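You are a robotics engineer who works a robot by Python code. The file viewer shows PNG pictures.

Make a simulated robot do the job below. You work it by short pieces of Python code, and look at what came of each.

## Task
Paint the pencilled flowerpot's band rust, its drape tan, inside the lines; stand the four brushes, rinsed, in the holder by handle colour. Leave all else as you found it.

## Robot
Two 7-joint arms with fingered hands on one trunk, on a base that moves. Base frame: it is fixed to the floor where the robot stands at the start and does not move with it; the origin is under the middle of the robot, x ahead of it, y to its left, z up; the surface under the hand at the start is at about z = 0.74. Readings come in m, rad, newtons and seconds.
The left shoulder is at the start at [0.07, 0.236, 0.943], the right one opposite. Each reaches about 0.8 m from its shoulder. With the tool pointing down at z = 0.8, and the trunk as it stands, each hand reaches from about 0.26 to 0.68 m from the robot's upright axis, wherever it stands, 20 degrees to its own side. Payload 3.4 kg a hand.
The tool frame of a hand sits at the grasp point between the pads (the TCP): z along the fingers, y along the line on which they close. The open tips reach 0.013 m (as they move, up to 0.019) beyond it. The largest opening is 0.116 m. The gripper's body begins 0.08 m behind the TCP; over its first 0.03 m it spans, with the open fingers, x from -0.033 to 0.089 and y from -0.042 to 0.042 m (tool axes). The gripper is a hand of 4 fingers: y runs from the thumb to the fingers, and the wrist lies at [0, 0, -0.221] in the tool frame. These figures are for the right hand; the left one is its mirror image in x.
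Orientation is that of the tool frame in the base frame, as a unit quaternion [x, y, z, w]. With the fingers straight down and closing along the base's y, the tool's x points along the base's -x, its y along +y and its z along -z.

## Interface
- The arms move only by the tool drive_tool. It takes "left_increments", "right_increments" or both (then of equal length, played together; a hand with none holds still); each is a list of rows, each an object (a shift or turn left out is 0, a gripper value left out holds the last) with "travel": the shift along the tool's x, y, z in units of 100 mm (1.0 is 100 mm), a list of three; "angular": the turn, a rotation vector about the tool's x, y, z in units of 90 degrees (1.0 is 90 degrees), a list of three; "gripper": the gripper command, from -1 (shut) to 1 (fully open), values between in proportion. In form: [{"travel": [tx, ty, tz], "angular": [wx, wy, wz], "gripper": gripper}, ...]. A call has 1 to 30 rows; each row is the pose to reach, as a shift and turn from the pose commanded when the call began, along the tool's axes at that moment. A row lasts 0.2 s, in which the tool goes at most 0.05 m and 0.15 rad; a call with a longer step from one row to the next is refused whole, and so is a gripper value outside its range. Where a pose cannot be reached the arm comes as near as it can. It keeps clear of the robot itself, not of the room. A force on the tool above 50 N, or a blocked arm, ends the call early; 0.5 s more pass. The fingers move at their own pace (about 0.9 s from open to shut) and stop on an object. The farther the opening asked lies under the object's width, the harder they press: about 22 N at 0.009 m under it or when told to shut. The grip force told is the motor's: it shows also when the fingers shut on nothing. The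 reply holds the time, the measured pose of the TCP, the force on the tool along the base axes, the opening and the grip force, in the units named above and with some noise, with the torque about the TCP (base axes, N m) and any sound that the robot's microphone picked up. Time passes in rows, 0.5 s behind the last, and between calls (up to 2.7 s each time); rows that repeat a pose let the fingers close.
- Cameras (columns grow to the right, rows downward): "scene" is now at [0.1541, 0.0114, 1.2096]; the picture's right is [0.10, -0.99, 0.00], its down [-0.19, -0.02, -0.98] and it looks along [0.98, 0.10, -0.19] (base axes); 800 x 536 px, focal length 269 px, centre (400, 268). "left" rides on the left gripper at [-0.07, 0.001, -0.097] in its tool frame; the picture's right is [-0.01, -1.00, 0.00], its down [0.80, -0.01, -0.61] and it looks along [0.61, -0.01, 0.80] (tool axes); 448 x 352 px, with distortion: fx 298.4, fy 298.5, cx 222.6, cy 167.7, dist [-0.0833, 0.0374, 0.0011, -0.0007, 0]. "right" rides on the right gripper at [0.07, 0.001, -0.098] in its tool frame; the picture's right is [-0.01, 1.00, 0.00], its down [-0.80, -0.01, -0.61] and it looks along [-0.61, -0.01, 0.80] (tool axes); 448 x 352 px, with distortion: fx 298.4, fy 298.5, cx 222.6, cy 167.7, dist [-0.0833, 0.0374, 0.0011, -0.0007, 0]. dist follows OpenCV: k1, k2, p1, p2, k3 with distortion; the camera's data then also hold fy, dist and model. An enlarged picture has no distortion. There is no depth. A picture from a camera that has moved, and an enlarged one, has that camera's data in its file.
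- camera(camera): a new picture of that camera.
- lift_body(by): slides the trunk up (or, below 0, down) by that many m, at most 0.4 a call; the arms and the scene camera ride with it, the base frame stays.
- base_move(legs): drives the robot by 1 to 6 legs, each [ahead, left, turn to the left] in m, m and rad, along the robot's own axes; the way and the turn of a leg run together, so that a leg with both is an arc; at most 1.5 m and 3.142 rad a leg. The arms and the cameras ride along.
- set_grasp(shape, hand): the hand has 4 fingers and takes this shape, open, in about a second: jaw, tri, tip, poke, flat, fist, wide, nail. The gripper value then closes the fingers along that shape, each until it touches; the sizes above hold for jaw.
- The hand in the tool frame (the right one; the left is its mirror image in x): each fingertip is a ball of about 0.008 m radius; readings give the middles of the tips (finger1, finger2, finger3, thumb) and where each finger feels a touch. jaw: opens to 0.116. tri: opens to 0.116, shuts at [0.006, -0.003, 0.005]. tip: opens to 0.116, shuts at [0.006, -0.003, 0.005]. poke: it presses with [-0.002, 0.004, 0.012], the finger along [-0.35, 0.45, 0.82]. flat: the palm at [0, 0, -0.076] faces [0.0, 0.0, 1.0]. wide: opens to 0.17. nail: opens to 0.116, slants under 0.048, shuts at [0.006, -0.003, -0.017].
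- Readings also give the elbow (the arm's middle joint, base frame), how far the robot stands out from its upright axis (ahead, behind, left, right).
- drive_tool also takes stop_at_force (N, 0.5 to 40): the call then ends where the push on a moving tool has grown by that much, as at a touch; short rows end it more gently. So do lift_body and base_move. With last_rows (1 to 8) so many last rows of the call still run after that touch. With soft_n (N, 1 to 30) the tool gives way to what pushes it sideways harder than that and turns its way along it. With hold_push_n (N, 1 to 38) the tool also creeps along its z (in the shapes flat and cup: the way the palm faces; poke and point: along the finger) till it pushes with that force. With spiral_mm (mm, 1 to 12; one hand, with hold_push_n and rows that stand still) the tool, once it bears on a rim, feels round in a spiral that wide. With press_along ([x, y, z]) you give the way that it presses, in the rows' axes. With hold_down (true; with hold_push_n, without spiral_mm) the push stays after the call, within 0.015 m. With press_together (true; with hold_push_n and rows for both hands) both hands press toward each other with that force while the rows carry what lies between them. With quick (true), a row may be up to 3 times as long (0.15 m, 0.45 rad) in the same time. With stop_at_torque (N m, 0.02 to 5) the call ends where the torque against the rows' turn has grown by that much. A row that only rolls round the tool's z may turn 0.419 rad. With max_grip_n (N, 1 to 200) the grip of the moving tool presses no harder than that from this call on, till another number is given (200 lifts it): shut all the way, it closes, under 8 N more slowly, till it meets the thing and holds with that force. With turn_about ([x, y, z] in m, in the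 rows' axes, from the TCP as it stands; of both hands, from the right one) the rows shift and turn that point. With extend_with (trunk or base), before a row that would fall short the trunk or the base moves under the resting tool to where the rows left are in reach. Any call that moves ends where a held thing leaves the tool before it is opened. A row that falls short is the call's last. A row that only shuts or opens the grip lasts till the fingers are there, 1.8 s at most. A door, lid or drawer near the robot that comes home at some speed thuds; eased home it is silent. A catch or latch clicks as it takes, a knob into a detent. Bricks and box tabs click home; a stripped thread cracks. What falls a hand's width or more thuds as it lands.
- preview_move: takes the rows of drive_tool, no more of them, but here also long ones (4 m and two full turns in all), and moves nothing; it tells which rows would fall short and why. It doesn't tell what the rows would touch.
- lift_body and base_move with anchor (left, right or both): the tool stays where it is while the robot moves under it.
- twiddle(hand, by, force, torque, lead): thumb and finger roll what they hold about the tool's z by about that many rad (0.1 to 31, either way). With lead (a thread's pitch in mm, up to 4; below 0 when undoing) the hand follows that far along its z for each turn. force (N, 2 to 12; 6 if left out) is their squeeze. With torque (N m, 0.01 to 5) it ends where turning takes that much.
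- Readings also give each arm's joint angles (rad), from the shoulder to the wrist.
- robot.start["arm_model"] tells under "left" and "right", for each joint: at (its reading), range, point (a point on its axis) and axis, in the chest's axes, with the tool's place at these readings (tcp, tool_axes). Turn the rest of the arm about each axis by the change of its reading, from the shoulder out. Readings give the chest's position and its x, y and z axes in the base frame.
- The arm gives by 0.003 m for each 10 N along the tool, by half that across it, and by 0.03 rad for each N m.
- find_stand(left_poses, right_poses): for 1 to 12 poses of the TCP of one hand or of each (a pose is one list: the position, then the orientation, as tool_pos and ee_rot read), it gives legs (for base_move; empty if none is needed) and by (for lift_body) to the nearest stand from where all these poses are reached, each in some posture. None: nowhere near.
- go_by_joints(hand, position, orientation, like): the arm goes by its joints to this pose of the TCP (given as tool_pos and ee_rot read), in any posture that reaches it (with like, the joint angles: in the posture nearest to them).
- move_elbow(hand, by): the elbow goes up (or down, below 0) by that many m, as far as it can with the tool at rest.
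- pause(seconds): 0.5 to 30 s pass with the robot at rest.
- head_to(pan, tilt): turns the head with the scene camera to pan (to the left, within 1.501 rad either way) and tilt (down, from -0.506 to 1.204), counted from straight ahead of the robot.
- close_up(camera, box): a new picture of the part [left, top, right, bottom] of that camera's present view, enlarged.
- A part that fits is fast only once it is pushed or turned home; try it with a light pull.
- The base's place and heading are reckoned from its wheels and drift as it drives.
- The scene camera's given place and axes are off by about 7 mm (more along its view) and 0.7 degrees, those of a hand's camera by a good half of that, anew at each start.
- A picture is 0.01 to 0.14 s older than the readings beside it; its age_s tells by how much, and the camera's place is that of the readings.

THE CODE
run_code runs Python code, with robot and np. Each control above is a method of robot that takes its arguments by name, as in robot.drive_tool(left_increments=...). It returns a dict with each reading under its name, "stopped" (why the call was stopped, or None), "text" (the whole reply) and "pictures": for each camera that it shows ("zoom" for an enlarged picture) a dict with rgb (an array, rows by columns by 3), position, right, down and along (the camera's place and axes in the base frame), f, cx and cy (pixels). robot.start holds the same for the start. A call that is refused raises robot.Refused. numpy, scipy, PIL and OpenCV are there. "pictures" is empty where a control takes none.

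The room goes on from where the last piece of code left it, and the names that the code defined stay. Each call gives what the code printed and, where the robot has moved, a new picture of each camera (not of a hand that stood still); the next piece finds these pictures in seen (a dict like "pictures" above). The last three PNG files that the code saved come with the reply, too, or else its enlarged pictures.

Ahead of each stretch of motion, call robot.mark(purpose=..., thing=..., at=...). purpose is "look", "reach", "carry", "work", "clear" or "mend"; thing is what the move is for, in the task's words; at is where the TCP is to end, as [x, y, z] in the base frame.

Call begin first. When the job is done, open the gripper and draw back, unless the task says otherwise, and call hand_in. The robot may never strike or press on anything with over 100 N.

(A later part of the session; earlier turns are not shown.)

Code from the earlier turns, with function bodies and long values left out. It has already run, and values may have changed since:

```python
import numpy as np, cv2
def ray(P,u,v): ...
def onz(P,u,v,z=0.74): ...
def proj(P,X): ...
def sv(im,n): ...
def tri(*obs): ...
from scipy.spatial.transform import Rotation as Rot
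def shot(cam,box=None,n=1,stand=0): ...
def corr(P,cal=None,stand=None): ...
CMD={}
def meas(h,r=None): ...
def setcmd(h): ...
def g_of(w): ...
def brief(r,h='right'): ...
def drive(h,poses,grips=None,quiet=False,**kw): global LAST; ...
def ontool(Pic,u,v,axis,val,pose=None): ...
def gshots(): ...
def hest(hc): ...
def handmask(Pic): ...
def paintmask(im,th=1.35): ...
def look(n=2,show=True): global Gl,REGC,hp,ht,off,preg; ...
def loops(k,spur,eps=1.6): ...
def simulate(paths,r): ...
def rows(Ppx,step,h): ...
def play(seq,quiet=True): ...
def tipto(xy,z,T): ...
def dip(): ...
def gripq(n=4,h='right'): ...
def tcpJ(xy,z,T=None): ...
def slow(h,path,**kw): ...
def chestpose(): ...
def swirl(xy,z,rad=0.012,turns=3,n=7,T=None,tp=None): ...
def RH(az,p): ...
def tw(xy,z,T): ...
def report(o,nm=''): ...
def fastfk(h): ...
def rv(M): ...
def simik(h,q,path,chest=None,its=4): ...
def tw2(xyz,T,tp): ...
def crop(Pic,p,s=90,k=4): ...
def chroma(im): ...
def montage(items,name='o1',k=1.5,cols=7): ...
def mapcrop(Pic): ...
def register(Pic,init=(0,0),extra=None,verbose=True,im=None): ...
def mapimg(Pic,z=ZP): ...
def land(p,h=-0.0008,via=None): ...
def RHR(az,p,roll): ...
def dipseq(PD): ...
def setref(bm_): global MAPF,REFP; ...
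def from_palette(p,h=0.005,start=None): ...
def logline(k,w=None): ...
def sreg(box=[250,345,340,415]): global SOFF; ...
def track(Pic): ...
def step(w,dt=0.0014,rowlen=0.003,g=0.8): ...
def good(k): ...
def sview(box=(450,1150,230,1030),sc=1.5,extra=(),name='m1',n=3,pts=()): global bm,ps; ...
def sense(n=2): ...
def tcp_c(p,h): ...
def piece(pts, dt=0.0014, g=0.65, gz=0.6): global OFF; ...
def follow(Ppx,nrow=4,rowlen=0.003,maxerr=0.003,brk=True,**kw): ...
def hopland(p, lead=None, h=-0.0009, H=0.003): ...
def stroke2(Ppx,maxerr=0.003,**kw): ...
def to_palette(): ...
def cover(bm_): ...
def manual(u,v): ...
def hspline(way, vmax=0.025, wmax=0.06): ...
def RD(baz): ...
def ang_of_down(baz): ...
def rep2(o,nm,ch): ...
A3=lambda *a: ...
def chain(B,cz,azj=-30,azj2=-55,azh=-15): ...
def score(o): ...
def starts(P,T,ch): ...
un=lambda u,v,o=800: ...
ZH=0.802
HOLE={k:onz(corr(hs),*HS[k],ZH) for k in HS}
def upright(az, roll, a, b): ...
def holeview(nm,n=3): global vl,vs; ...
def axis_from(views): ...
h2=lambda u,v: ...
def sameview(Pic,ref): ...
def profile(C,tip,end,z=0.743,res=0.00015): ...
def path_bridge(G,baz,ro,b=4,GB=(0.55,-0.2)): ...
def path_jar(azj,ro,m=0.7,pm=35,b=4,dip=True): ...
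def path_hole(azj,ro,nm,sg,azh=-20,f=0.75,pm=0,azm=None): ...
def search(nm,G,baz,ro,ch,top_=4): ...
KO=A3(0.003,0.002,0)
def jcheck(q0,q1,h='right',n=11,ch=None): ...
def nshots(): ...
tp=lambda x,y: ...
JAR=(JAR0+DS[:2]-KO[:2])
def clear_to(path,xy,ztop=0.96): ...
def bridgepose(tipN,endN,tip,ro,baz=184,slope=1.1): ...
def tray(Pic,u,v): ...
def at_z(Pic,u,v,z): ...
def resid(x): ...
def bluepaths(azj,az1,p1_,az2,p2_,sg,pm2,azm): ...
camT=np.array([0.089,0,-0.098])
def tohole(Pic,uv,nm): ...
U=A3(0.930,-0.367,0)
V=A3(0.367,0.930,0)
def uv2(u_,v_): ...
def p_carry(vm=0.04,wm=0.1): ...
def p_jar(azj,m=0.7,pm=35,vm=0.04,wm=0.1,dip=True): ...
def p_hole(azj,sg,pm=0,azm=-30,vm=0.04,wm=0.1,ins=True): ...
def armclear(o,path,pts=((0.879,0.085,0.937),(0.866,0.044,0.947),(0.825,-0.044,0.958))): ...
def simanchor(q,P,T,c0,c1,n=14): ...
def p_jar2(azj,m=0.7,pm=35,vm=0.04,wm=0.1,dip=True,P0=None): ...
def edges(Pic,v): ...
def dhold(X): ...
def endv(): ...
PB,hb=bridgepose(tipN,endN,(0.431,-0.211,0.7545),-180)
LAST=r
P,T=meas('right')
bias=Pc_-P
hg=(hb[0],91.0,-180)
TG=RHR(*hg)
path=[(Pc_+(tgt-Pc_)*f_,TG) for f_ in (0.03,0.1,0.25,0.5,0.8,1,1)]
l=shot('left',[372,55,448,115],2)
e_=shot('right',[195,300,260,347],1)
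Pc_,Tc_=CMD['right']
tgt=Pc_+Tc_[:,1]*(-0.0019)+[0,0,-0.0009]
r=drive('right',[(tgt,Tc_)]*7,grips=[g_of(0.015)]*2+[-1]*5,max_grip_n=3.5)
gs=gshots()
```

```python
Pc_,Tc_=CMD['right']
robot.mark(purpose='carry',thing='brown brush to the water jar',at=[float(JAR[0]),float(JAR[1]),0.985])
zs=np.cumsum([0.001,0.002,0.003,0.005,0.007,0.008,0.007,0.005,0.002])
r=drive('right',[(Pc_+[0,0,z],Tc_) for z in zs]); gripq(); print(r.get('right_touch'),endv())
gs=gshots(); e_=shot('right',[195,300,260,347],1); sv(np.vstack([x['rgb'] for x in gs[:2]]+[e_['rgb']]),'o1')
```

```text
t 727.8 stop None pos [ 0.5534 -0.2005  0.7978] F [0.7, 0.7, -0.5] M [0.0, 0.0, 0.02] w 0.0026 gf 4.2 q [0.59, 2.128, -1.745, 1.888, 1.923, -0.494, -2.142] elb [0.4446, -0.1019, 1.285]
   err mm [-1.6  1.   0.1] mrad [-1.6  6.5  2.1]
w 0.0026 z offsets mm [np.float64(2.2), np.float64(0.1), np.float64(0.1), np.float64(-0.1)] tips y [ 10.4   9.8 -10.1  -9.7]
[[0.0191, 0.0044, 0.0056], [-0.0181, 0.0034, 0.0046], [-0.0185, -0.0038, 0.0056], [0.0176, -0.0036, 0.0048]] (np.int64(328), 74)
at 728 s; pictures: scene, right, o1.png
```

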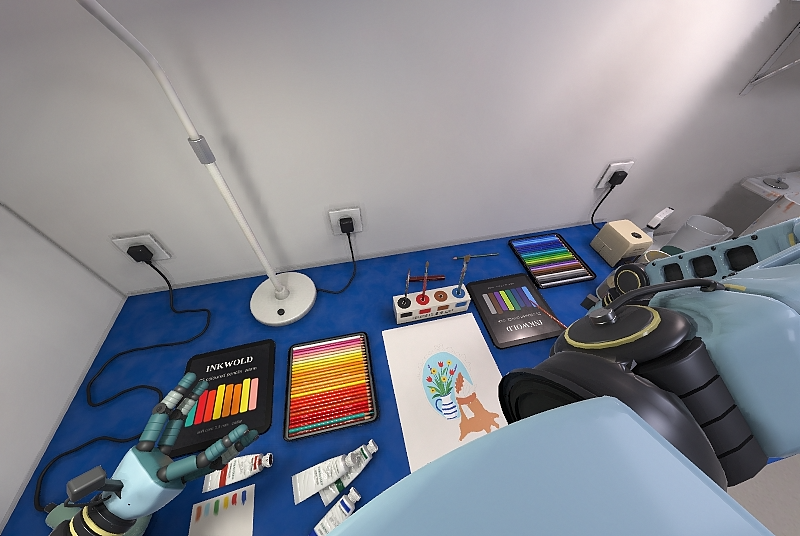

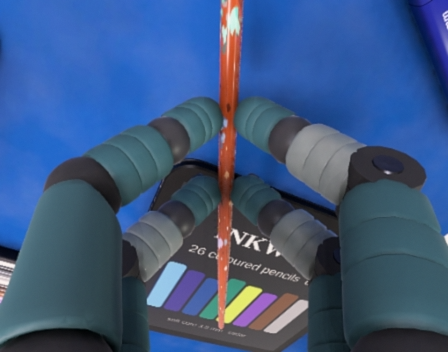

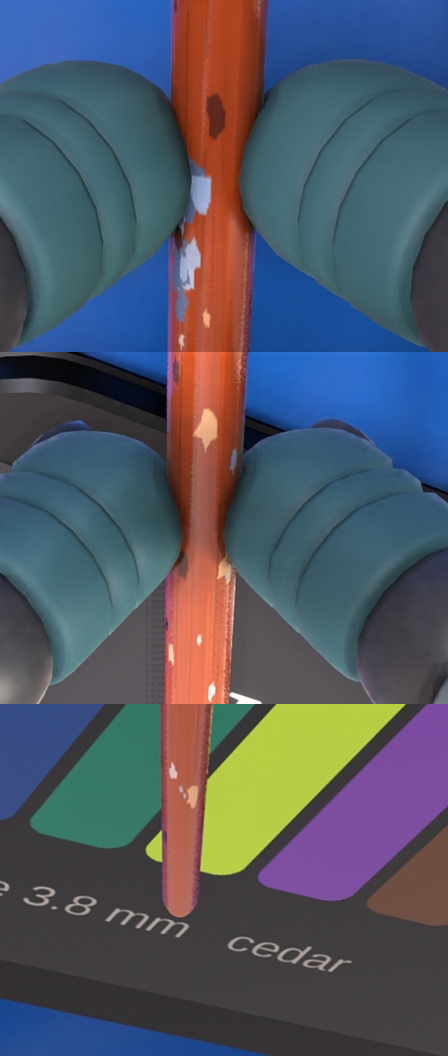

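```python
bx,by,bh=LAST['robot x, y, heading']; leg=[0.2362-bx,0.2903-by,0.0]; print(leg)
r=robot.base_move(legs=[leg],anchor='right'); LAST=r; print(r['stopped'],r['robot x, y, heading']); brief(r,'right'); gripq(); print(endv())
setcmd('left'); setcmd('right')
```

```text
[-0.21020000000000003, -0.09000000000000002, 0.0]
None [0.2286, 0.2898, 0.015]
t 733.1 stop None pos [ 0.5563 -0.1988  0.7979] F [-0.2, -0.2, -0.1] M [0.0, 0.0, 0.0] w 0.0026 gf 3.8 q [0.531, 1.688, -1.15, 1.836, 1.499, -0.969, -1.443] elb [0.3121, -0.2206, 1.1965]
w 0.0026 z offsets mm [np.float64(1.6), np.float64(0.6), np.float64(-0.2), np.float64(-0.2)] tips y [ 10.4   9.8 -10.1  -9.7]
(np.int64(329), 75)
at 733 s; pictures: scene, left
```

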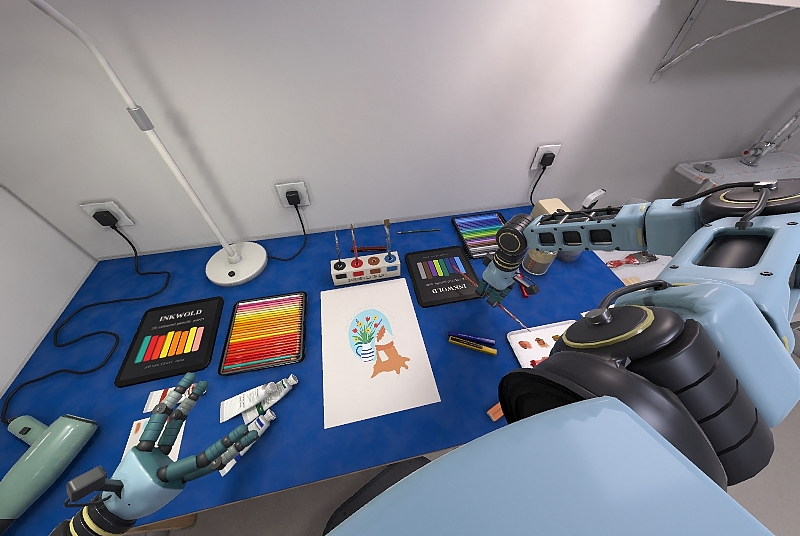

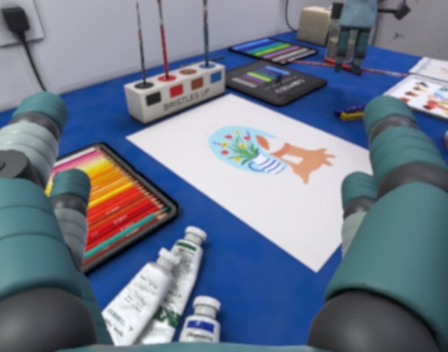

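```python
r=robot.lift_body(by=float(1.252-LAST['chest position'][2])); LAST=r; print(r['stopped'],r['chest position']); brief(r,'right'); gripq(); print(endv()); setcmd('left'); setcmd('right')
Cs=corr(shot('scene')); uh=proj(Cs,(HOLE['red']+HOLE['brown'])/2); vh=shot('scene',[uh[0]-45,uh[1]-36,uh[0]+45,uh[1]+24],3); sv(vh['rgb'],'o1')
print([proj(corr(vh),HOLE[k]).round(1) for k in HOLE])
P,T=meas('right'); ut=proj(Cs,P+T@A3(0.12,0,0.005)); vt=shot('scene',[ut[0]-35,ut[1]-25,ut[0]+35,ut[1]+25],3); sv(vt['rgb'],'o2')
uj=proj(Cs,np.r_[JAR,0.80]); vj=shot('scene',[uj[0]-40,uj[1]-30,uj[0]+40,uj[1]+30],2); sv(vj['rgb'],'o3')
```

```text
None [0.2296, 0.2873, 1.2522]
t 734.5 stop None pos [ 0.5566 -0.2001  0.8621] F [0.0, -0.8, 0.1] M [0.03, 0.02, 0.02] w 0.0026 gf 3.6 q [0.51, 1.686, -1.131, 1.834, 1.501, -0.967, -1.443] elb [0.3145, -0.2185, 1.2637]
w 0.0026 z offsets mm [np.float64(1.2), np.float64(0.4), np.float64(0.0), np.float64(-0.8)] tips y [ 10.4   9.8 -10.1  -9.7]
(np.int64(333), 76)
[array([187.9, 354. ]), array([331. , 331.6]), array([471.9, 310. ]), array([610.1, 288.3])]
at 734 s; pictures: scene, right, left, o1.png, o2.png, o3.png
```

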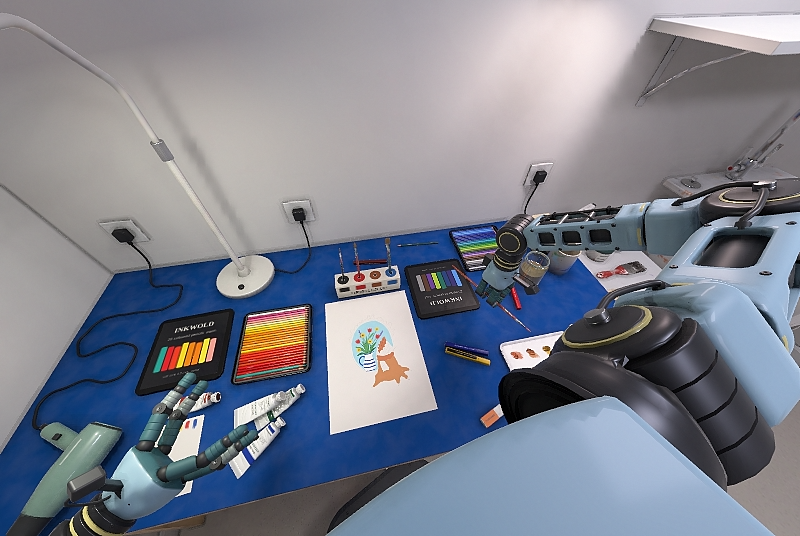

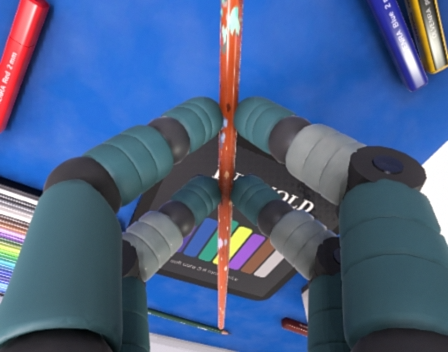

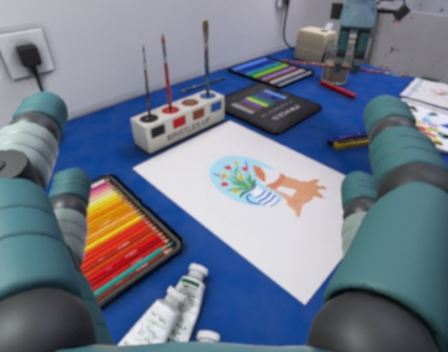

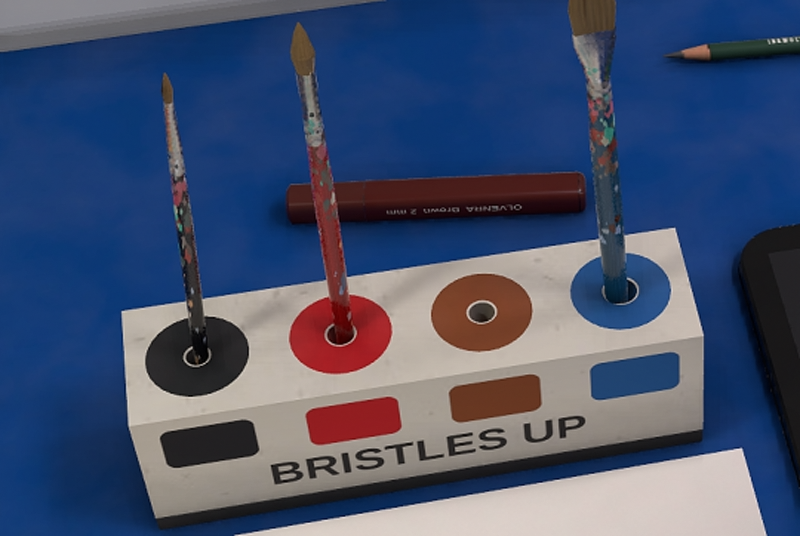

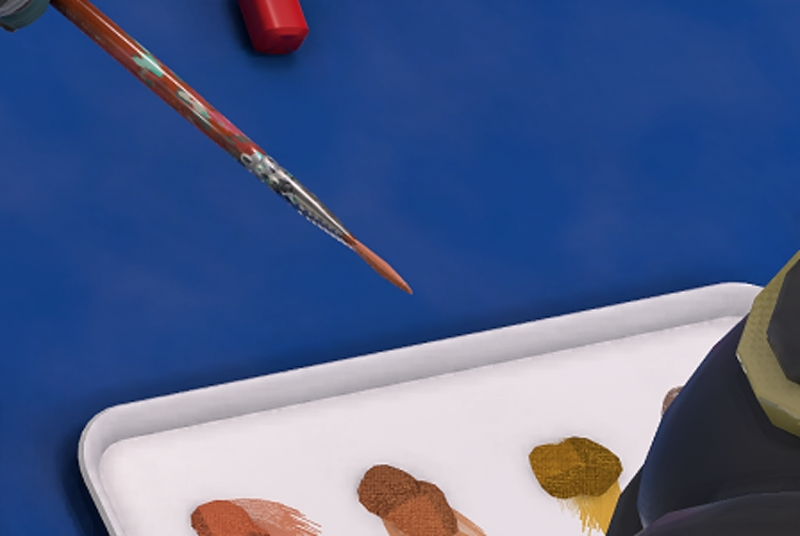

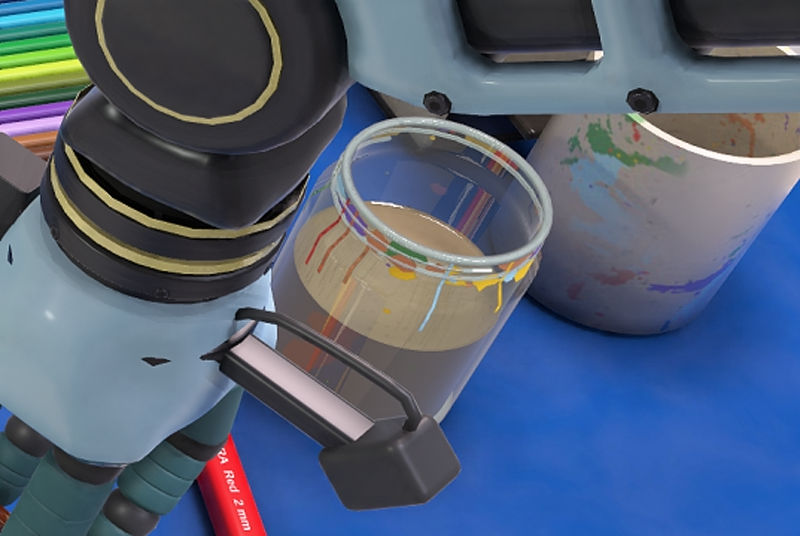

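```python
Ch=corr(vh); HOLE0=dict(HOLE)
HOLE={k:onz(Ch,*uv,ZH) for k,uv in (('black',(197,356)),('red',(340.5,333.5)),('brown',(481.5,312)),('blue',(620.5,290)))}
for k in HOLE: print(k,HOLE[k].round(4),((HOLE[k]-HOLE0[k])*1000).round(1))
Cj=corr(vj); js=np.array([onz(Cj,*uv,0.84) for uv in ((342,172),(548,212),(430,124),(460,264))]); print(js.round(4),js.mean(0))
JAR=js.mean(0)[:2]-KO[:2]
Ct=corr(vt); Ct['position']=Ct['position']-KO; o_,d_=ray(Ct,411,294); o_=T.T@(o_-P); d_=T.T@d_; print('tip',o_+d_*(0.1235-o_[0])/d_[0],o_+d_*(0.006-o_[2])/d_[2])
e_=shot('right',[195,300,260,347],1); sv(e_['rgb'],'o1'); print('end',ontool(e_,179,208,0,-0.151))
tipT=A3(0.1235,0.003,0.006); endT=ontool(e_,179,208,0,-0.151); tipB,endB=tipT,endT
Pc_,Tc_=CMD['right']; b0=(np.degrees(np.arctan2(-Tc_[1,0],-Tc_[0,0])),91,-180); print(b0,Rot.from_matrix(Tc_.T@RHR(*b0)).magnitude())
def p_jar3(azj,m,pm,vm=0.026,wm=0.06,mid=(0.58,-0.33,0.975)):
    j=(azj,0,-180); PJ=np.r_[JAR,0.862]-RHR(*j)@tipT
    return hspline([(Pc_,b0),(A3(*mid),(b0[0]+(azj-b0[0])*m,pm,-180)),(PJ,j)],vmax=vm,wmax=wm),PJ,j
rs=[]; q0=LAST['right_joint angles']
for azj in (-35,-50,-65):
  for m,pm in ((0.7,35),(1.0,50),(1.5,45),(1.2,40)):
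    pj,PJ,j=p_jar3(azj,m,pm,0.04,0.1); o2=simik('right',q0,pj+hspline([(PJ,j),(PJ-[0,0,0.095],j),(PJ,j)]),its=2); s2=score(o2)
    if s2<0: continue
    for sg in (1,-1):
      for pm_,azm in ((0,-30),(15,-30)):
        o3=simik('right',o2[-1][0],p_hole(azj,sg,pm_,azm),its=2); rs.append((round(min(s2,score(o3)),2),round(s2,2),azj,m,pm,sg,pm_,azm,o2[-1][0].round(2),o3[-1][0].round(2)))
rs.sort(key=lambda x:-x[0])
for x in rs[:8]: print('   ',*x)
```

```text
black [0.8779 0.0935 0.802 ] [-2.6 -2.3  0. ]
red [0.8594 0.0469 0.802 ] [-2.6 -2.4  0. ]
brown [8.407e-01 5.000e-04 8.020e-01] [-2.7 -2.4  0. ]
blue [ 0.8222 -0.0461  0.802 ] [-2.7 -2.7  0. ]
[[ 0.6127 -0.4215  0.84  ]
 [ 0.5605 -0.4662  0.84  ]
 [ 0.611  -0.4674  0.84  ]
 [ 0.5618 -0.4203  0.84  ]] [ 0.58648623 -0.44384779  0.84      ]
tip [ 0.1235     -0.03858048  0.06121918] [0.12877091 0.00257296 0.006     ]
end [-0.151      -0.00345418  0.00332874]
(np.float64(4.6986241739040775), 91, -180) 0.003333190597780254
    0.3 0.3 -50 1.0 50 -1 0 -30 [ 0.92  1.7  -1.98  1.61 -0.69 -1.19  1.21] [ 0.9   0.69 -1.8   1.38 -0.67 -1.38 -2.43]
    0.27 0.36 -35 1.5 45 -1 0 -30 [ 0.75  1.72 -1.93  1.48 -1.04 -1.13  1.54] [ 0.84  0.69 -1.71  1.38 -0.72 -1.35 -2.46]
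    0.24 0.3 -50 1.0 50 -1 15 -30 [ 0.92  1.7  -1.98  1.61 -0.69 -1.19  1.21] [ 0.75  0.7  -1.59  1.38 -0.79 -1.31 -2.5 ]
    0.19 0.36 -35 1.5 45 -1 15 -30 [ 0.75  1.72 -1.93  1.48 -1.04 -1.13  1.54] [ 0.67  0.7  -1.47  1.38 -0.85 -1.27 -2.54]
    0.16 0.4 -50 1.2 40 -1 0 -30 [ 0.52  1.69 -1.63  1.61 -0.65 -1.22  1.25] [ 0.68  0.7  -1.48  1.38 -0.84 -1.27 -2.54]
    0.12 0.4 -50 1.2 40 -1 15 -30 [ 0.52  1.69 -1.63  1.61 -0.65 -1.22  1.25] [ 0.54  0.68 -1.27  1.38 -0.95 -1.19 -2.61]
    0.11 0.4 -65 1.0 50 -1 0 -30 [ 0.46  1.61 -1.44  1.64 -0.35 -1.37  1.01] [ 0.63  0.69 -1.4   1.38 -0.88 -1.24 -2.56]
    0.1 0.4 -65 1.0 50 -1 15 -30 [ 0.46  1.61 -1.44  1.64 -0.35 -1.37  1.01] [ 0.5   0.67 -1.21  1.38 -0.98 -1.17 -2.62]
at 734 s; pictures: o1.png
```

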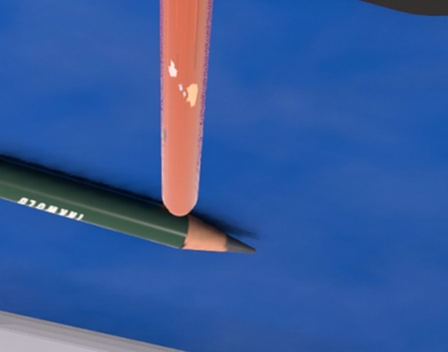

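```python
tipT=A3(0.124,0.003,0.006); tipB=tipT
pj,PJ,j=p_jar3(-50,1.0,50); TJ=RHR(*j)
for P_,T_ in pj[::3]+[pj[-1]]: print((P_).round(3),'tip',(P_+T_@tipT).round(3),'end',(P_+T_@endT).round(3),'cam',(P_+T_@camT).round(3))
low=min((P_+T_@tipT)[2] for P_,T_ in pj); o=simik('right',q0,pj); rep2(o,'jar',None); print(low)
if low>0.85 and score(o)>0.2:
    robot.mark(purpose='carry',thing='brown brush to the water jar',at=PJ.tolist())
    r=slow('right',pj); gripq(); print(endv())
    u=proj(corr(shot('scene')),np.r_[JAR+KO[:2],0.86]); vs=shot('scene',[u[0]-50,u[1]-50,u[0]+50,u[1]+40],3); sv(vs['rgb'],'o1')
    P,T=meas('right'); print('pred tip px',proj(corr(vs),P+T@tipT+KO),'jar',proj(corr(vs),np.r_[JAR+KO[:2],0.84]))
```

```text
[ 0.557 -0.202  0.864] tip [ 0.433 -0.206  0.86 ] end [ 0.708 -0.196  0.859] cam [ 0.469 -0.207  0.963]
[ 0.562 -0.217  0.885] tip [ 0.44  -0.198  0.873] end [ 0.711 -0.239  0.89 ] cam [ 0.469 -0.205  0.979]
[ 0.567 -0.234  0.907] tip [ 0.452 -0.192  0.885] end [ 0.708 -0.285  0.924] cam [ 0.471 -0.202  0.993]
[ 0.571 -0.252  0.927] tip [ 0.468 -0.192  0.893] end [ 0.699 -0.326  0.958] cam [ 0.476 -0.2    1.002]
[ 0.575 -0.271  0.944] tip [ 0.485 -0.198  0.898] end [ 0.687 -0.361  0.991] cam [ 0.482 -0.2    1.008]
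[ 0.578 -0.29   0.958] tip [ 0.501 -0.212  0.899] end [ 0.674 -0.388  1.021] cam [ 0.489 -0.205  1.008]
[ 0.579 -0.309  0.969] tip [ 0.514 -0.232  0.897] end [ 0.663 -0.408  1.047] cam [ 0.495 -0.214  1.004]
[ 0.58  -0.329  0.975] tip [ 0.523 -0.257  0.891] end [ 0.653 -0.422  1.069] cam [ 0.496 -0.229  0.993]
[ 0.58  -0.35   0.978] tip [ 0.531 -0.287  0.883] end [ 0.644 -0.432  1.088] cam [ 0.495 -0.249  0.979]
[ 0.58  -0.371  0.981] tip [ 0.542 -0.321  0.874] end [ 0.632 -0.439  1.106] cam [ 0.496 -0.271  0.961]
[ 0.579 -0.393  0.984] tip [ 0.553 -0.358  0.868] end [ 0.618 -0.444  1.121] cam [ 0.499 -0.297  0.941]
[ 0.579 -0.416  0.985] tip [ 0.567 -0.397  0.863] end [ 0.6   -0.447  1.132] cam [ 0.505 -0.328  0.921]
[ 0.578 -0.438  0.986] tip [ 0.58  -0.436  0.862] end [ 0.581 -0.448  1.137] cam [ 0.512 -0.36   0.901]
[ 0.577 -0.443  0.986] tip [ 0.583 -0.446  0.862] end [ 0.577 -0.448  1.137] cam [ 0.514 -0.368  0.897]
jar            n 39 step 0.11 margin 0.46(j4) q4 1.61..2.06 err 0.0000 elbz 1.25 end [ 0.91  1.7  -1.97  1.61 -0.69 -1.19  1.21] [ 0.29 -0.22  1.25]
0.8597796818287161
t 743.1 stop None pos [ 0.5787 -0.4427  0.9879] F [-0.1, 0.4, -0.1] M [-0.03, 0.03, 0.0] w 0.0026 gf 4.1 q [0.894, 1.716, -1.953, 1.623, -0.693, -1.187, 1.211] elb [0.2883, -0.2221, 1.2521]
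   err mm [1.4 0.5 1.9] mrad [-0.8  5.   2.9]
w 0.0026 z offsets mm [np.float64(1.8), np.float64(0.6), np.float64(-0.2), np.float64(0.5)] tips y [ 10.4   9.8 -10.1  -9.7]
(np.int64(300), 46)
pred tip px [403.85683732 291.9744237 ] jar [387.476551   324.09060109]
at 743 s; pictures: scene, right, left, o1.png
```

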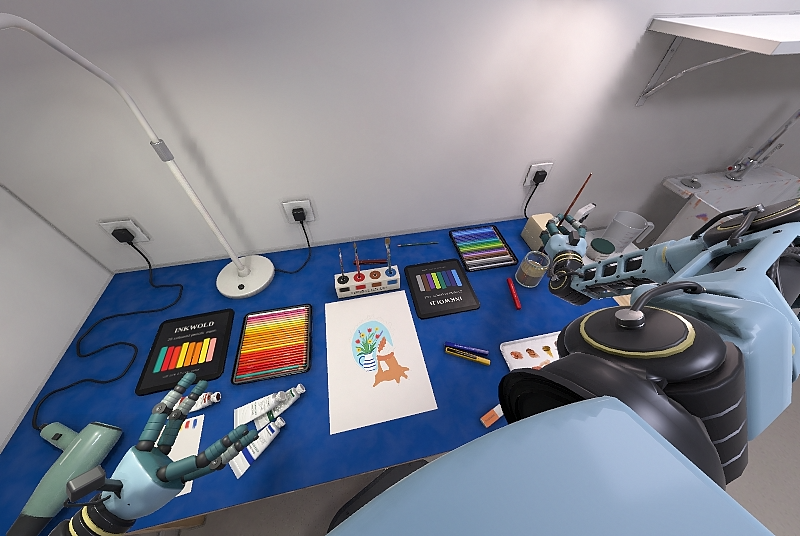

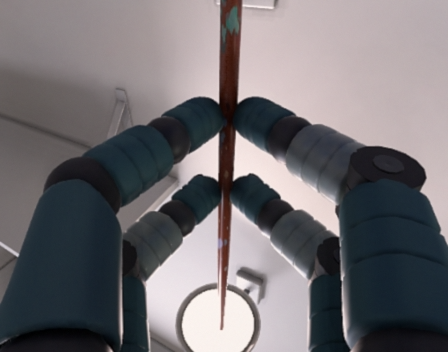

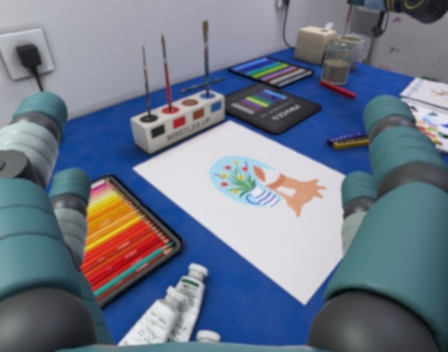

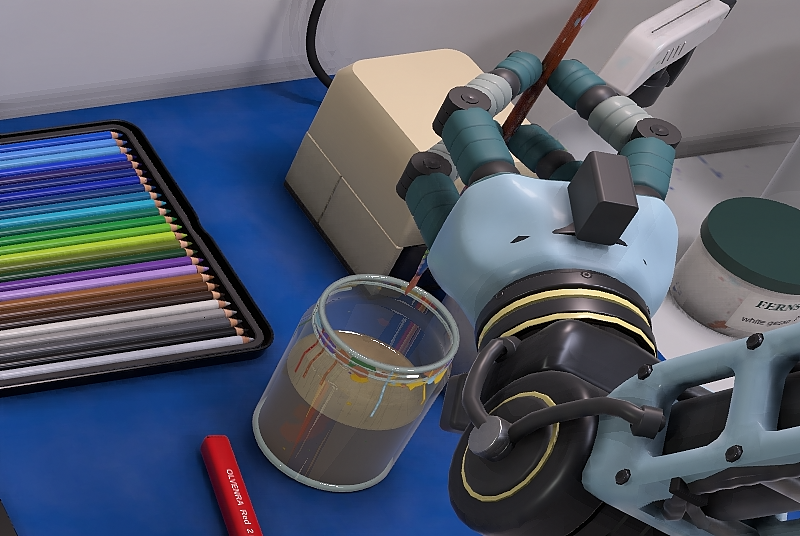

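```python
ut=proj(corr(shot('scene')),P+T@(tipT-[0.008,0,0])+KO); t0_=shot('scene',[ut[0]-12,ut[1]-8,ut[0]+12,ut[1]+8],3)
JB=JAR.copy()
robot.mark(purpose='work',thing='rinse the brown brush in the water jar',at=tcpJ(JB,0.764).tolist())
dn=hspline([(CMD['right'][0],j),(tcpJ(JB,0.764),j)],vmax=0.018)
allp=dn+swirl(JB,0.764,0.013,7,7); print(len(allp))
r=slow('right',allp); gripq()
if not r['stopped']:
    up=hspline([(CMD['right'][0],j),(tcpJ(JB,0.862),j)],vmax=0.018); r=drive('right',up); gripq()
    P,T=meas('right'); ut=proj(corr(shot('scene')),P+T@(tipT-[0.008,0,0])+KO); t1_=shot('scene',[ut[0]-12,ut[1]-8,ut[0]+12,ut[1]+8],3); sv(np.vstack([t0_['rgb'],t1_['rgb']]),'o1')
    ul=proj(corr(shot('left')),P+T@(tipT-[0.008,0,0])); l=shot('left',[ul[0]-25,ul[1]-20,ul[0]+25,ul[1]+20],3); sv(cv2.resize(l['rgb'],None,fx=2,fy=2,interpolation=cv2.INTER_CUBIC),'o2')
```

```text
57
t 755.5 stop None pos [ 0.5778 -0.4435  0.8891] F [0.0, 0.4, 0.3] M [0.02, 0.02, 0.01] w 0.0027 gf 3.5 q [0.773, 1.321, -2.135, 1.218, -0.557, -1.314, 1.47] elb [0.3579, -0.2054, 1.1771]
   err mm [ 0.5 -0.3  1.1] mrad [-0.   0.   2.3]
w 0.0027 z offsets mm [np.float64(2.1), np.float64(0.1), np.float64(0.5), np.float64(0.4)] tips y [10.4  9.3 -9.  -9.7]
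t 757.4 stop None pos [ 0.5784 -0.443   0.9883] F [-0.9, -0.2, 0.3] M [-0.03, -0.05, 0.01] w 0.0027 gf 3.5 q [0.92, 1.716, -1.976, 1.621, -0.696, -1.19, 1.211] elb [0.2882, -0.2221, 1.2499]
   err mm [1.1 0.2 2.3] mrad [-1.9 -0.7  4.2]
w 0.0027 z offsets mm [np.float64(2.3), np.float64(-0.3), np.float64(0.6), np.float64(1.0)] tips y [10.4  9.3 -9.  -9.7]
at 757 s; pictures: scene, right, o1.png, o2.png
```

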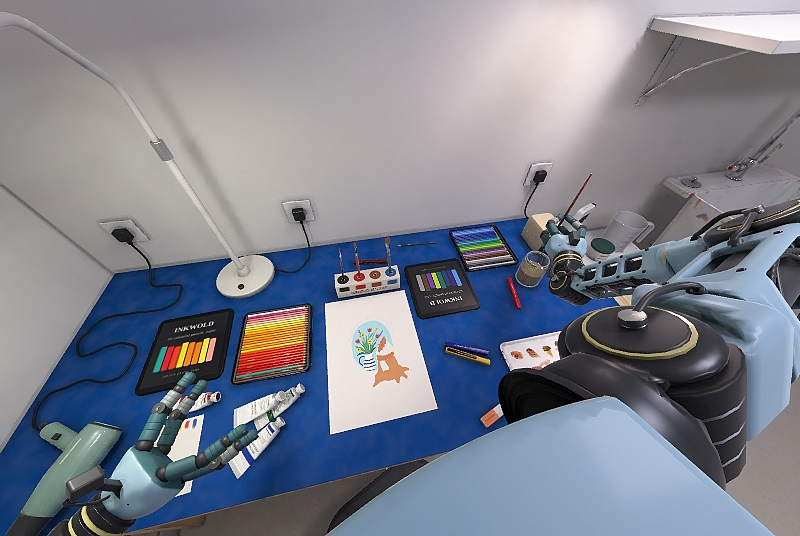

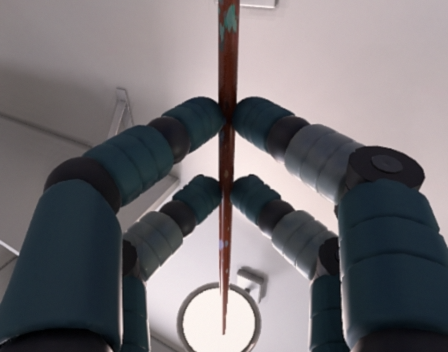

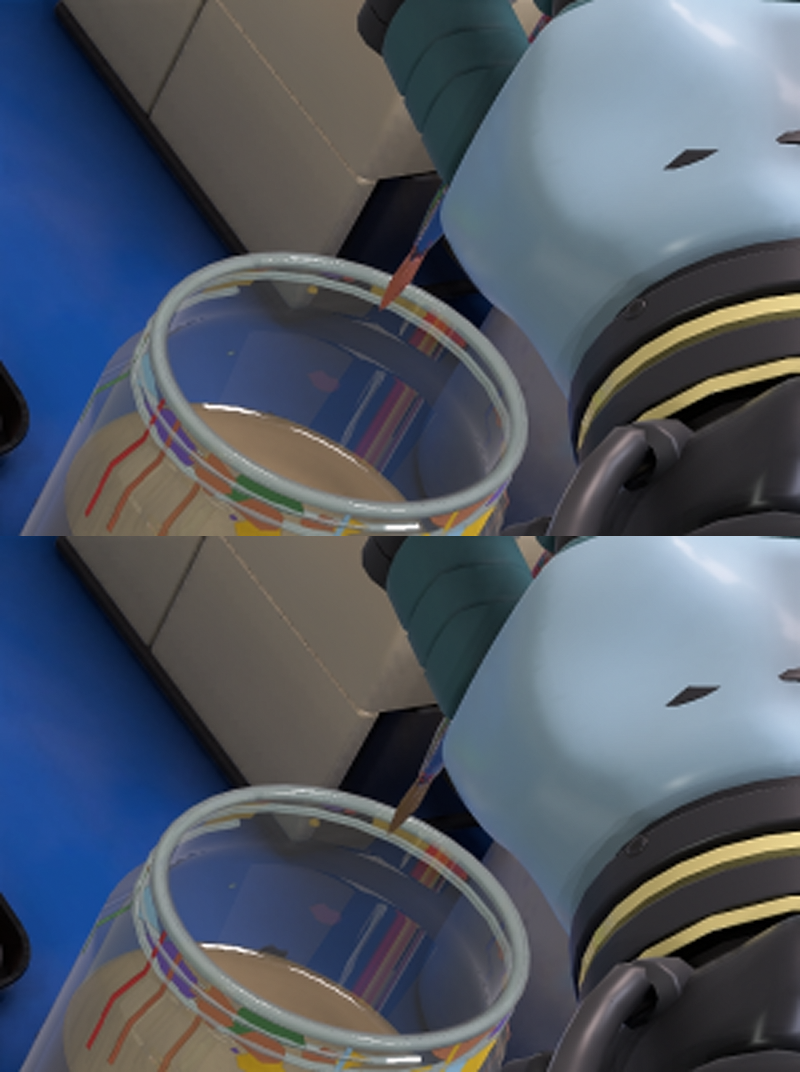

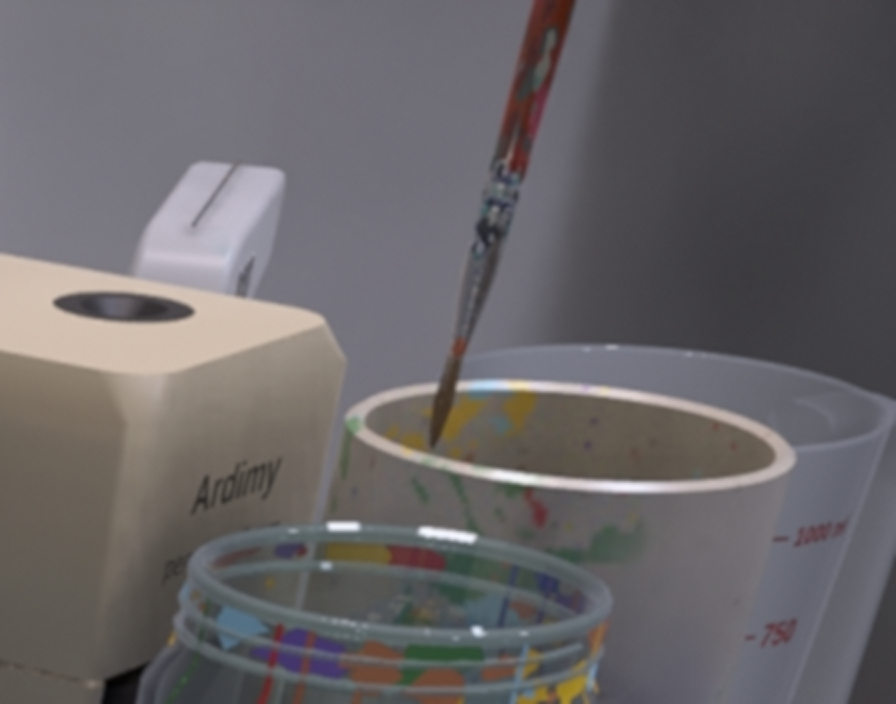

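```python
gs_old=gs; gs=gshots(); e_old=e_; e_=shot('right',[195,300,260,347],2)
g_=lambda im:np.clip(255*(im/255.)**0.55,0,255).astype(np.uint8)
sv(np.hstack([np.vstack([x['rgb'] for x in gs_old[:2]]+[e_old['rgb']]),np.vstack([g_(x['rgb']) for x in gs[:2]]+[e_['rgb']])]),'o1')
print(LAST['right_touch'],LAST['right_fingertips'])
```

```text
[[0.0196, 0.0035, 0.0057], [-0.018, 0.0029, 0.0039], [-0.0187, -0.004, 0.0049], [0.0174, -0.0031, 0.0059]] [[0.0192, 0.0104, 0.0034], [-0.0191, 0.0093, 0.0042], [-0.0194, -0.009, 0.0043], [0.0191, -0.0097, 0.0049]]
at 757 s; pictures: o1.png
```

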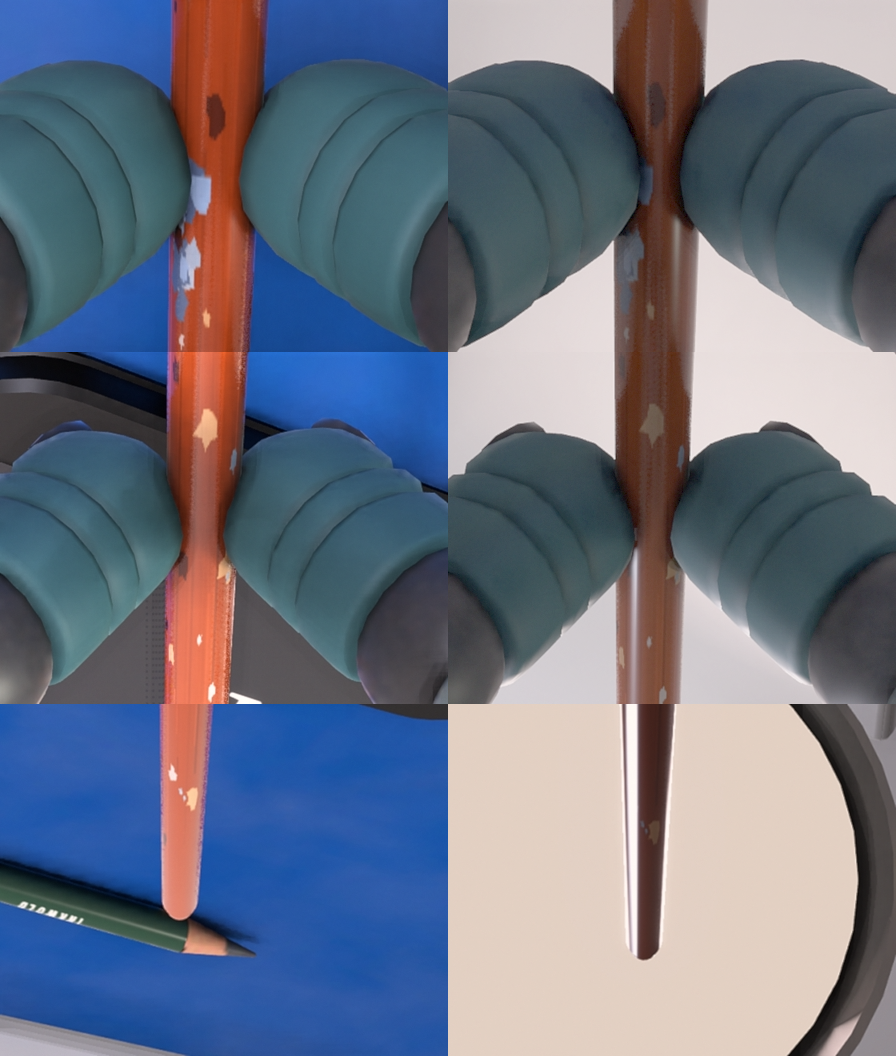

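```python
endT=ontool(e_,195,250,0,-0.151); print(endT)
mid=A3(0,0.0003,0.0068); tipT=mid+(mid-endT)*0.124/0.151; print(tipT); tipB,endB=tipT,endT
l=shot('left',[120,10,250,130],3); sv(cv2.resize(l['rgb'],None,fx=2,fy=2,interpolation=cv2.INTER_CUBIC),'o1')
vh=shot('scene',[uh[0]-48,uh[1]-46,uh[0]+48,uh[1]+18],3); sv(vh['rgb'],'o2')
```

```text
[-0.151      -0.00263005 -0.00086495]
[0.124      0.00270614 0.0130944 ]
at 757 s; pictures: o1.png, o2.png
```

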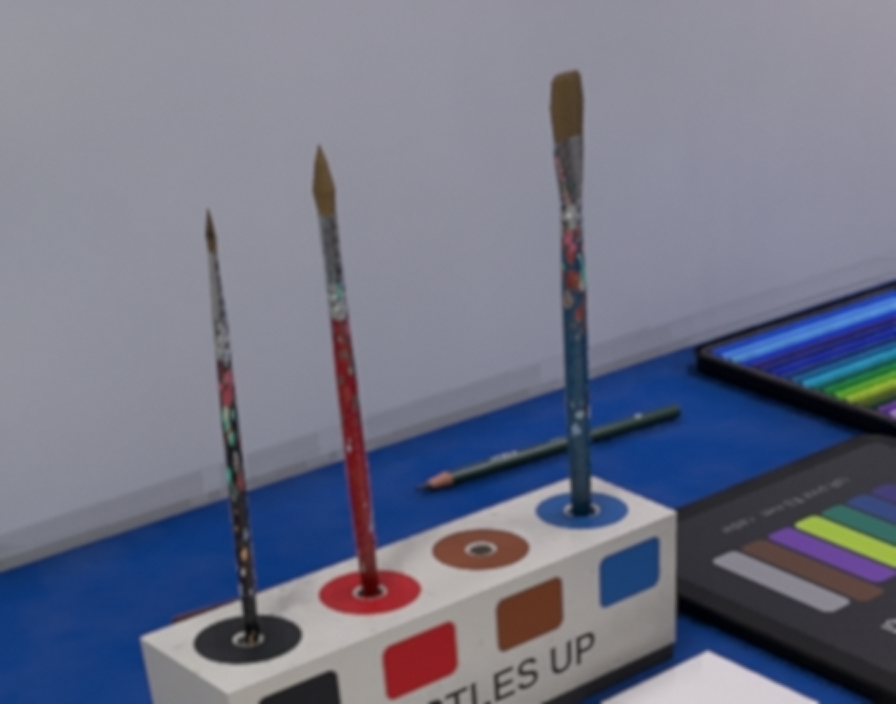

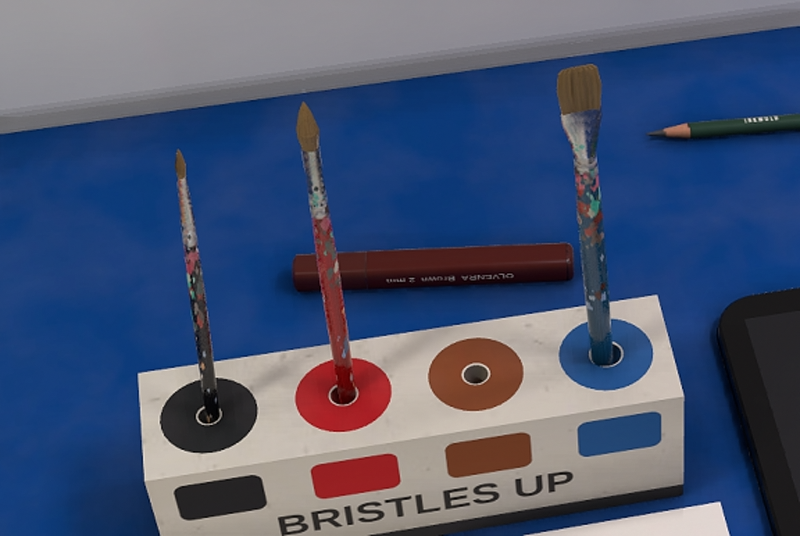

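```python
Cl=tohole(l,(481/2,549/2),'brown'); Ch=tohole(vh,(476,374),'brown')
tops={}
for k,a,b in (('black',(208/2,208/2),(178,150)),('red',(319/2,144/2),(303,102)),('blue',(566/2,72/2),(578,67))):
    X,e=tri((Cl,*a),(Ch,*b)); tops[k]=X; d=X-HOLE['brown']; print(k,X,e,'u %.4f v %.4f'%(d@U,d@V))
# finger model (jaw, nearly shut): ball centres along the finger, radius
fing=np.array([(x,sy*y,z,r_) for x in (-0.019,0.019) for sy in (1,-1) for y,z,r_ in ((0.011,0.005,0.0085),(0.02,-0.004,0.0095),(0.029,-0.013,0.01),(0.037,-0.021,0.0105),(0.045,-0.03,0.013),(0.04,-0.05,0.012))])
def segd(X,a,b):
    d=b-a; t=np.clip((X-a)@d/(d@d),0,1); return np.linalg.norm(X-a-t[:,None]*d,axis=1)
def gap(path,extra=0):
    out={}
    brp=np.array([tipT+(endT-tipT)*s_ for s_ in np.linspace(0,1,25)])
    F=fing.copy(); F[:,1]+=np.sign(F[:,1])*extra
    for k in tops:
        rr={'black':0.003,'red':0.0045,'blue':0.007}[k]
        out[k]=(round(min((segd(P_+KO+F[:,:3]@T_.T,HOLE[k],tops[k])-F[:,3]-rr).min() for P_,T_ in path),4),round(min(segd(P_+KO+brp@T_.T,HOLE[k],tops[k]).min()-rr-0.0033 for P_,T_ in path),4))
    return out
P0=CMD['right'][0]
for azh in (-21.5,-26,-30):
    hh=upright(azh,-360,tipT,endT); TH=RHR(*hh); PH=HOLE['brown']-KO+[0,0,0.014]-TH@endT; bk=-TH[:,2]*[1,1,0]
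    pc=hspline([(P0,j),(A3(0.665,-0.17,1.0),(-33,0,-320)),(PH+bk*0.075+[0,0,0.014],(azh,hh[1],hh[2]+2)),(PH,hh)],vmax=0.026,wmax=0.06)
    ins=[(PH-[0,0,z],TH) for z in np.linspace(0,0.069,8)]
    o=simik('right',LAST['right_joint angles'],pc+ins); rep2(o,'hole',None); print(np.round(hh,1),PH.round(4),gap(pc),gap(ins),gap(ins[-1:],0.006))
print('end low',min((P_+T_@endT)[2] for P_,T_ in pc[:-8]),'tip low',min((P_+T_@tipT)[2] for P_,T_ in pc))
```

```text
off [ 3.5 -3.   0. ]
off [-0.   0.2  0. ]
black [0.8762 0.0827 0.9356] [0.0002, 0.0002] u 0.0029 v 0.0895
red [0.864  0.0416 0.9454] [0.0004, 0.0004] u 0.0066 v 0.0468
blue [ 0.8204 -0.0379  0.9547] [0.0002, 0.0002] u -0.0047 v -0.0432
hole           n 66 step 0.10 margin 0.29(j6) q4 1.33..2.17 err 0.0000 elbz 1.09 end [ 0.88  0.64 -1.8   1.33 -0.69 -1.43 -2.43] [ 0.48 -0.09  1.09]
[ -21.5   -2.9 -361.1] [0.8314 0.0013 0.9669] {'black': (np.float64(0.0438), np.float64(0.083)), 'red': (np.float64(0.0166), np.float64(0.0395)), 'blue': (np.float64(0.0033), np.float64(0.0332))} {'black': (np.float64(0.043), np.float64(0.0832)), 'red': (np.float64(0.0152), np.float64(0.0394)), 'blue': (np.float64(0.0033), np.float64(0.0331))} {'black': (np.float64(0.0403), np.float64(0.0834)), 'red': (np.float64(0.0117), np.float64(0.0395)), 'blue': (np.float64(0.0031), np.float64(0.0332))}
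hole           n 66 step 0.11 margin 0.21(j6) q4 1.29..2.17 err 0.0000 elbz 1.09 end [ 0.87  0.59 -1.78  1.29 -0.64 -1.49 -2.46] [ 0.48 -0.07  1.09]
[ -26.    -2.9 -361.1] [0.8317 0.0018 0.9669] {'black': (np.float64(0.0395), np.float64(0.0823)), 'red': (np.float64(0.0139), np.float64(0.0394)), 'blue': (np.float64(0.006), np.float64(0.0332))} {'black': (np.float64(0.0386), np.float64(0.0832)), 'red': (np.float64(0.0125), np.float64(0.0394)), 'blue': (np.float64(0.006), np.float64(0.0331))} {'black': (np.float64(0.0354), np.float64(0.0834)), 'red': (np.float64(0.0086), np.float64(0.0395)), 'blue': (np.float64(0.0062), np.float64(0.0332))}
hole           n 66 step 0.12 margin 0.15(j6) q4 1.25..2.17 err 0.0000 elbz 1.09 end [ 0.87  0.54 -1.77  1.25 -0.59 -1.54 -2.49] [ 0.49 -0.06  1.09]
[ -30.    -2.9 -361.1] [0.8319 0.0022 0.9669] {'black': (np.float64(0.0358), np.float64(0.0807)), 'red': (np.float64(0.0115), np.float64(0.039)), 'blue': (np.float64(0.0084), np.float64(0.0332))} {'black': (np.float64(0.0348), np.float64(0.0832)), 'red': (np.float64(0.0102), np.float64(0.0394)), 'blue': (np.float64(0.0084), np.float64(0.0331))} {'black': (np.float64(0.0311), np.float64(0.0834)), 'red': (np.float64(0.0058), np.float64(0.0395)), 'blue': (np.float64(0.0081), np.float64(0.0332))}
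end low 0.8412472621303995 tip low 0.8622565276731591
at 757 s; pictures: none, as the robot has not moved
```

```python
azh=-27; hh=upright(azh,-360,tipT,endT); TH=RHR(*hh); PH=HOLE['brown']-KO+[0,0,0.014]-TH@endT; bk=-TH[:,2]*[1,1,0]
pc=hspline([(P0,j),(A3(0.665,-0.17,1.0),(-35,0,-320)),(PH+bk*0.075+[0,0,0.014],(azh,hh[1],hh[2]+2)),(PH,hh)],vmax=0.028,wmax=0.066); print(len(pc))
o=simik('right',LAST['right_joint angles'],pc); rep2(o,'hole',None)
robot.mark(purpose='carry',thing='brown brush to the brown hole of the holder',at=(PH-[0,0,0.068]).tolist())
n1_=30 if len(pc)>52 else len(pc)//2
r=drive('right',pc[:n1_]); gripq()
ok=lambda r: (not r['stopped']) and r.get('right_touch') is not None and all(t is not None for t in r['right_touch'])
if ok(r):
    r=drive('right',pc[n1_:n1_+30]); gripq()
    if len(pc)>n1_+30 and ok(r): r=drive('right',pc[n1_+30:]); gripq()
holeview('brown'); vr=shot('right',[187,290,262,352],3); sv(cv2.resize(vr['rgb'],None,fx=2,fy=2,interpolation=cv2.INTER_CUBIC),'o3')
```

```text
53
hole           n 53 step 0.12 margin 0.18(j6) q4 1.57..2.16 err 0.0000 elbz 1.12 end [ 0.99  0.72 -1.77  1.57 -0.57 -1.55 -2.62] [ 0.49 -0.1   1.12]
t 763.9 stop None pos [ 0.6326 -0.2632  1.0017] F [-0.9, -0.1, 0.2] M [0.0, 0.03, 0.0] w 0.0026 gf 3.1 q [0.749, 1.66, -1.747, 2.077, -0.714, -1.449, -1.031] elb [0.3065, -0.2212, 1.2448]
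   err mm [-0.3 -1.   1.9] mrad [1.8 1.5 2.7]
w 0.0026 z offsets mm [np.float64(1.8), np.float64(-0.2), np.float64(0.8), np.float64(0.6)] tips y [ 8.5  9.3 -9.  -9.7]
t 769.9 stop None pos [0.8308 0.0037 0.9673] F [0.1, 0.6, -0.4] M [0.0, 0.05, 0.01] w 0.0018 gf 3.6 q [1.004, 0.73, -1.787, 1.592, -0.567, -1.571, -2.609] elb [0.4894, -0.1032, 1.1259]
   err mm [-0.9  1.8  0.4] mrad [ 0.5 -2.   2.1]
w 0.0018 z offsets mm [None, np.float64(0.4), np.float64(-0.1), None] tips y [ 5.9  9.2 -8.9 -6. ]
at 770 s; pictures: scene, right, left, o1.png, o2.png, o3.png
```

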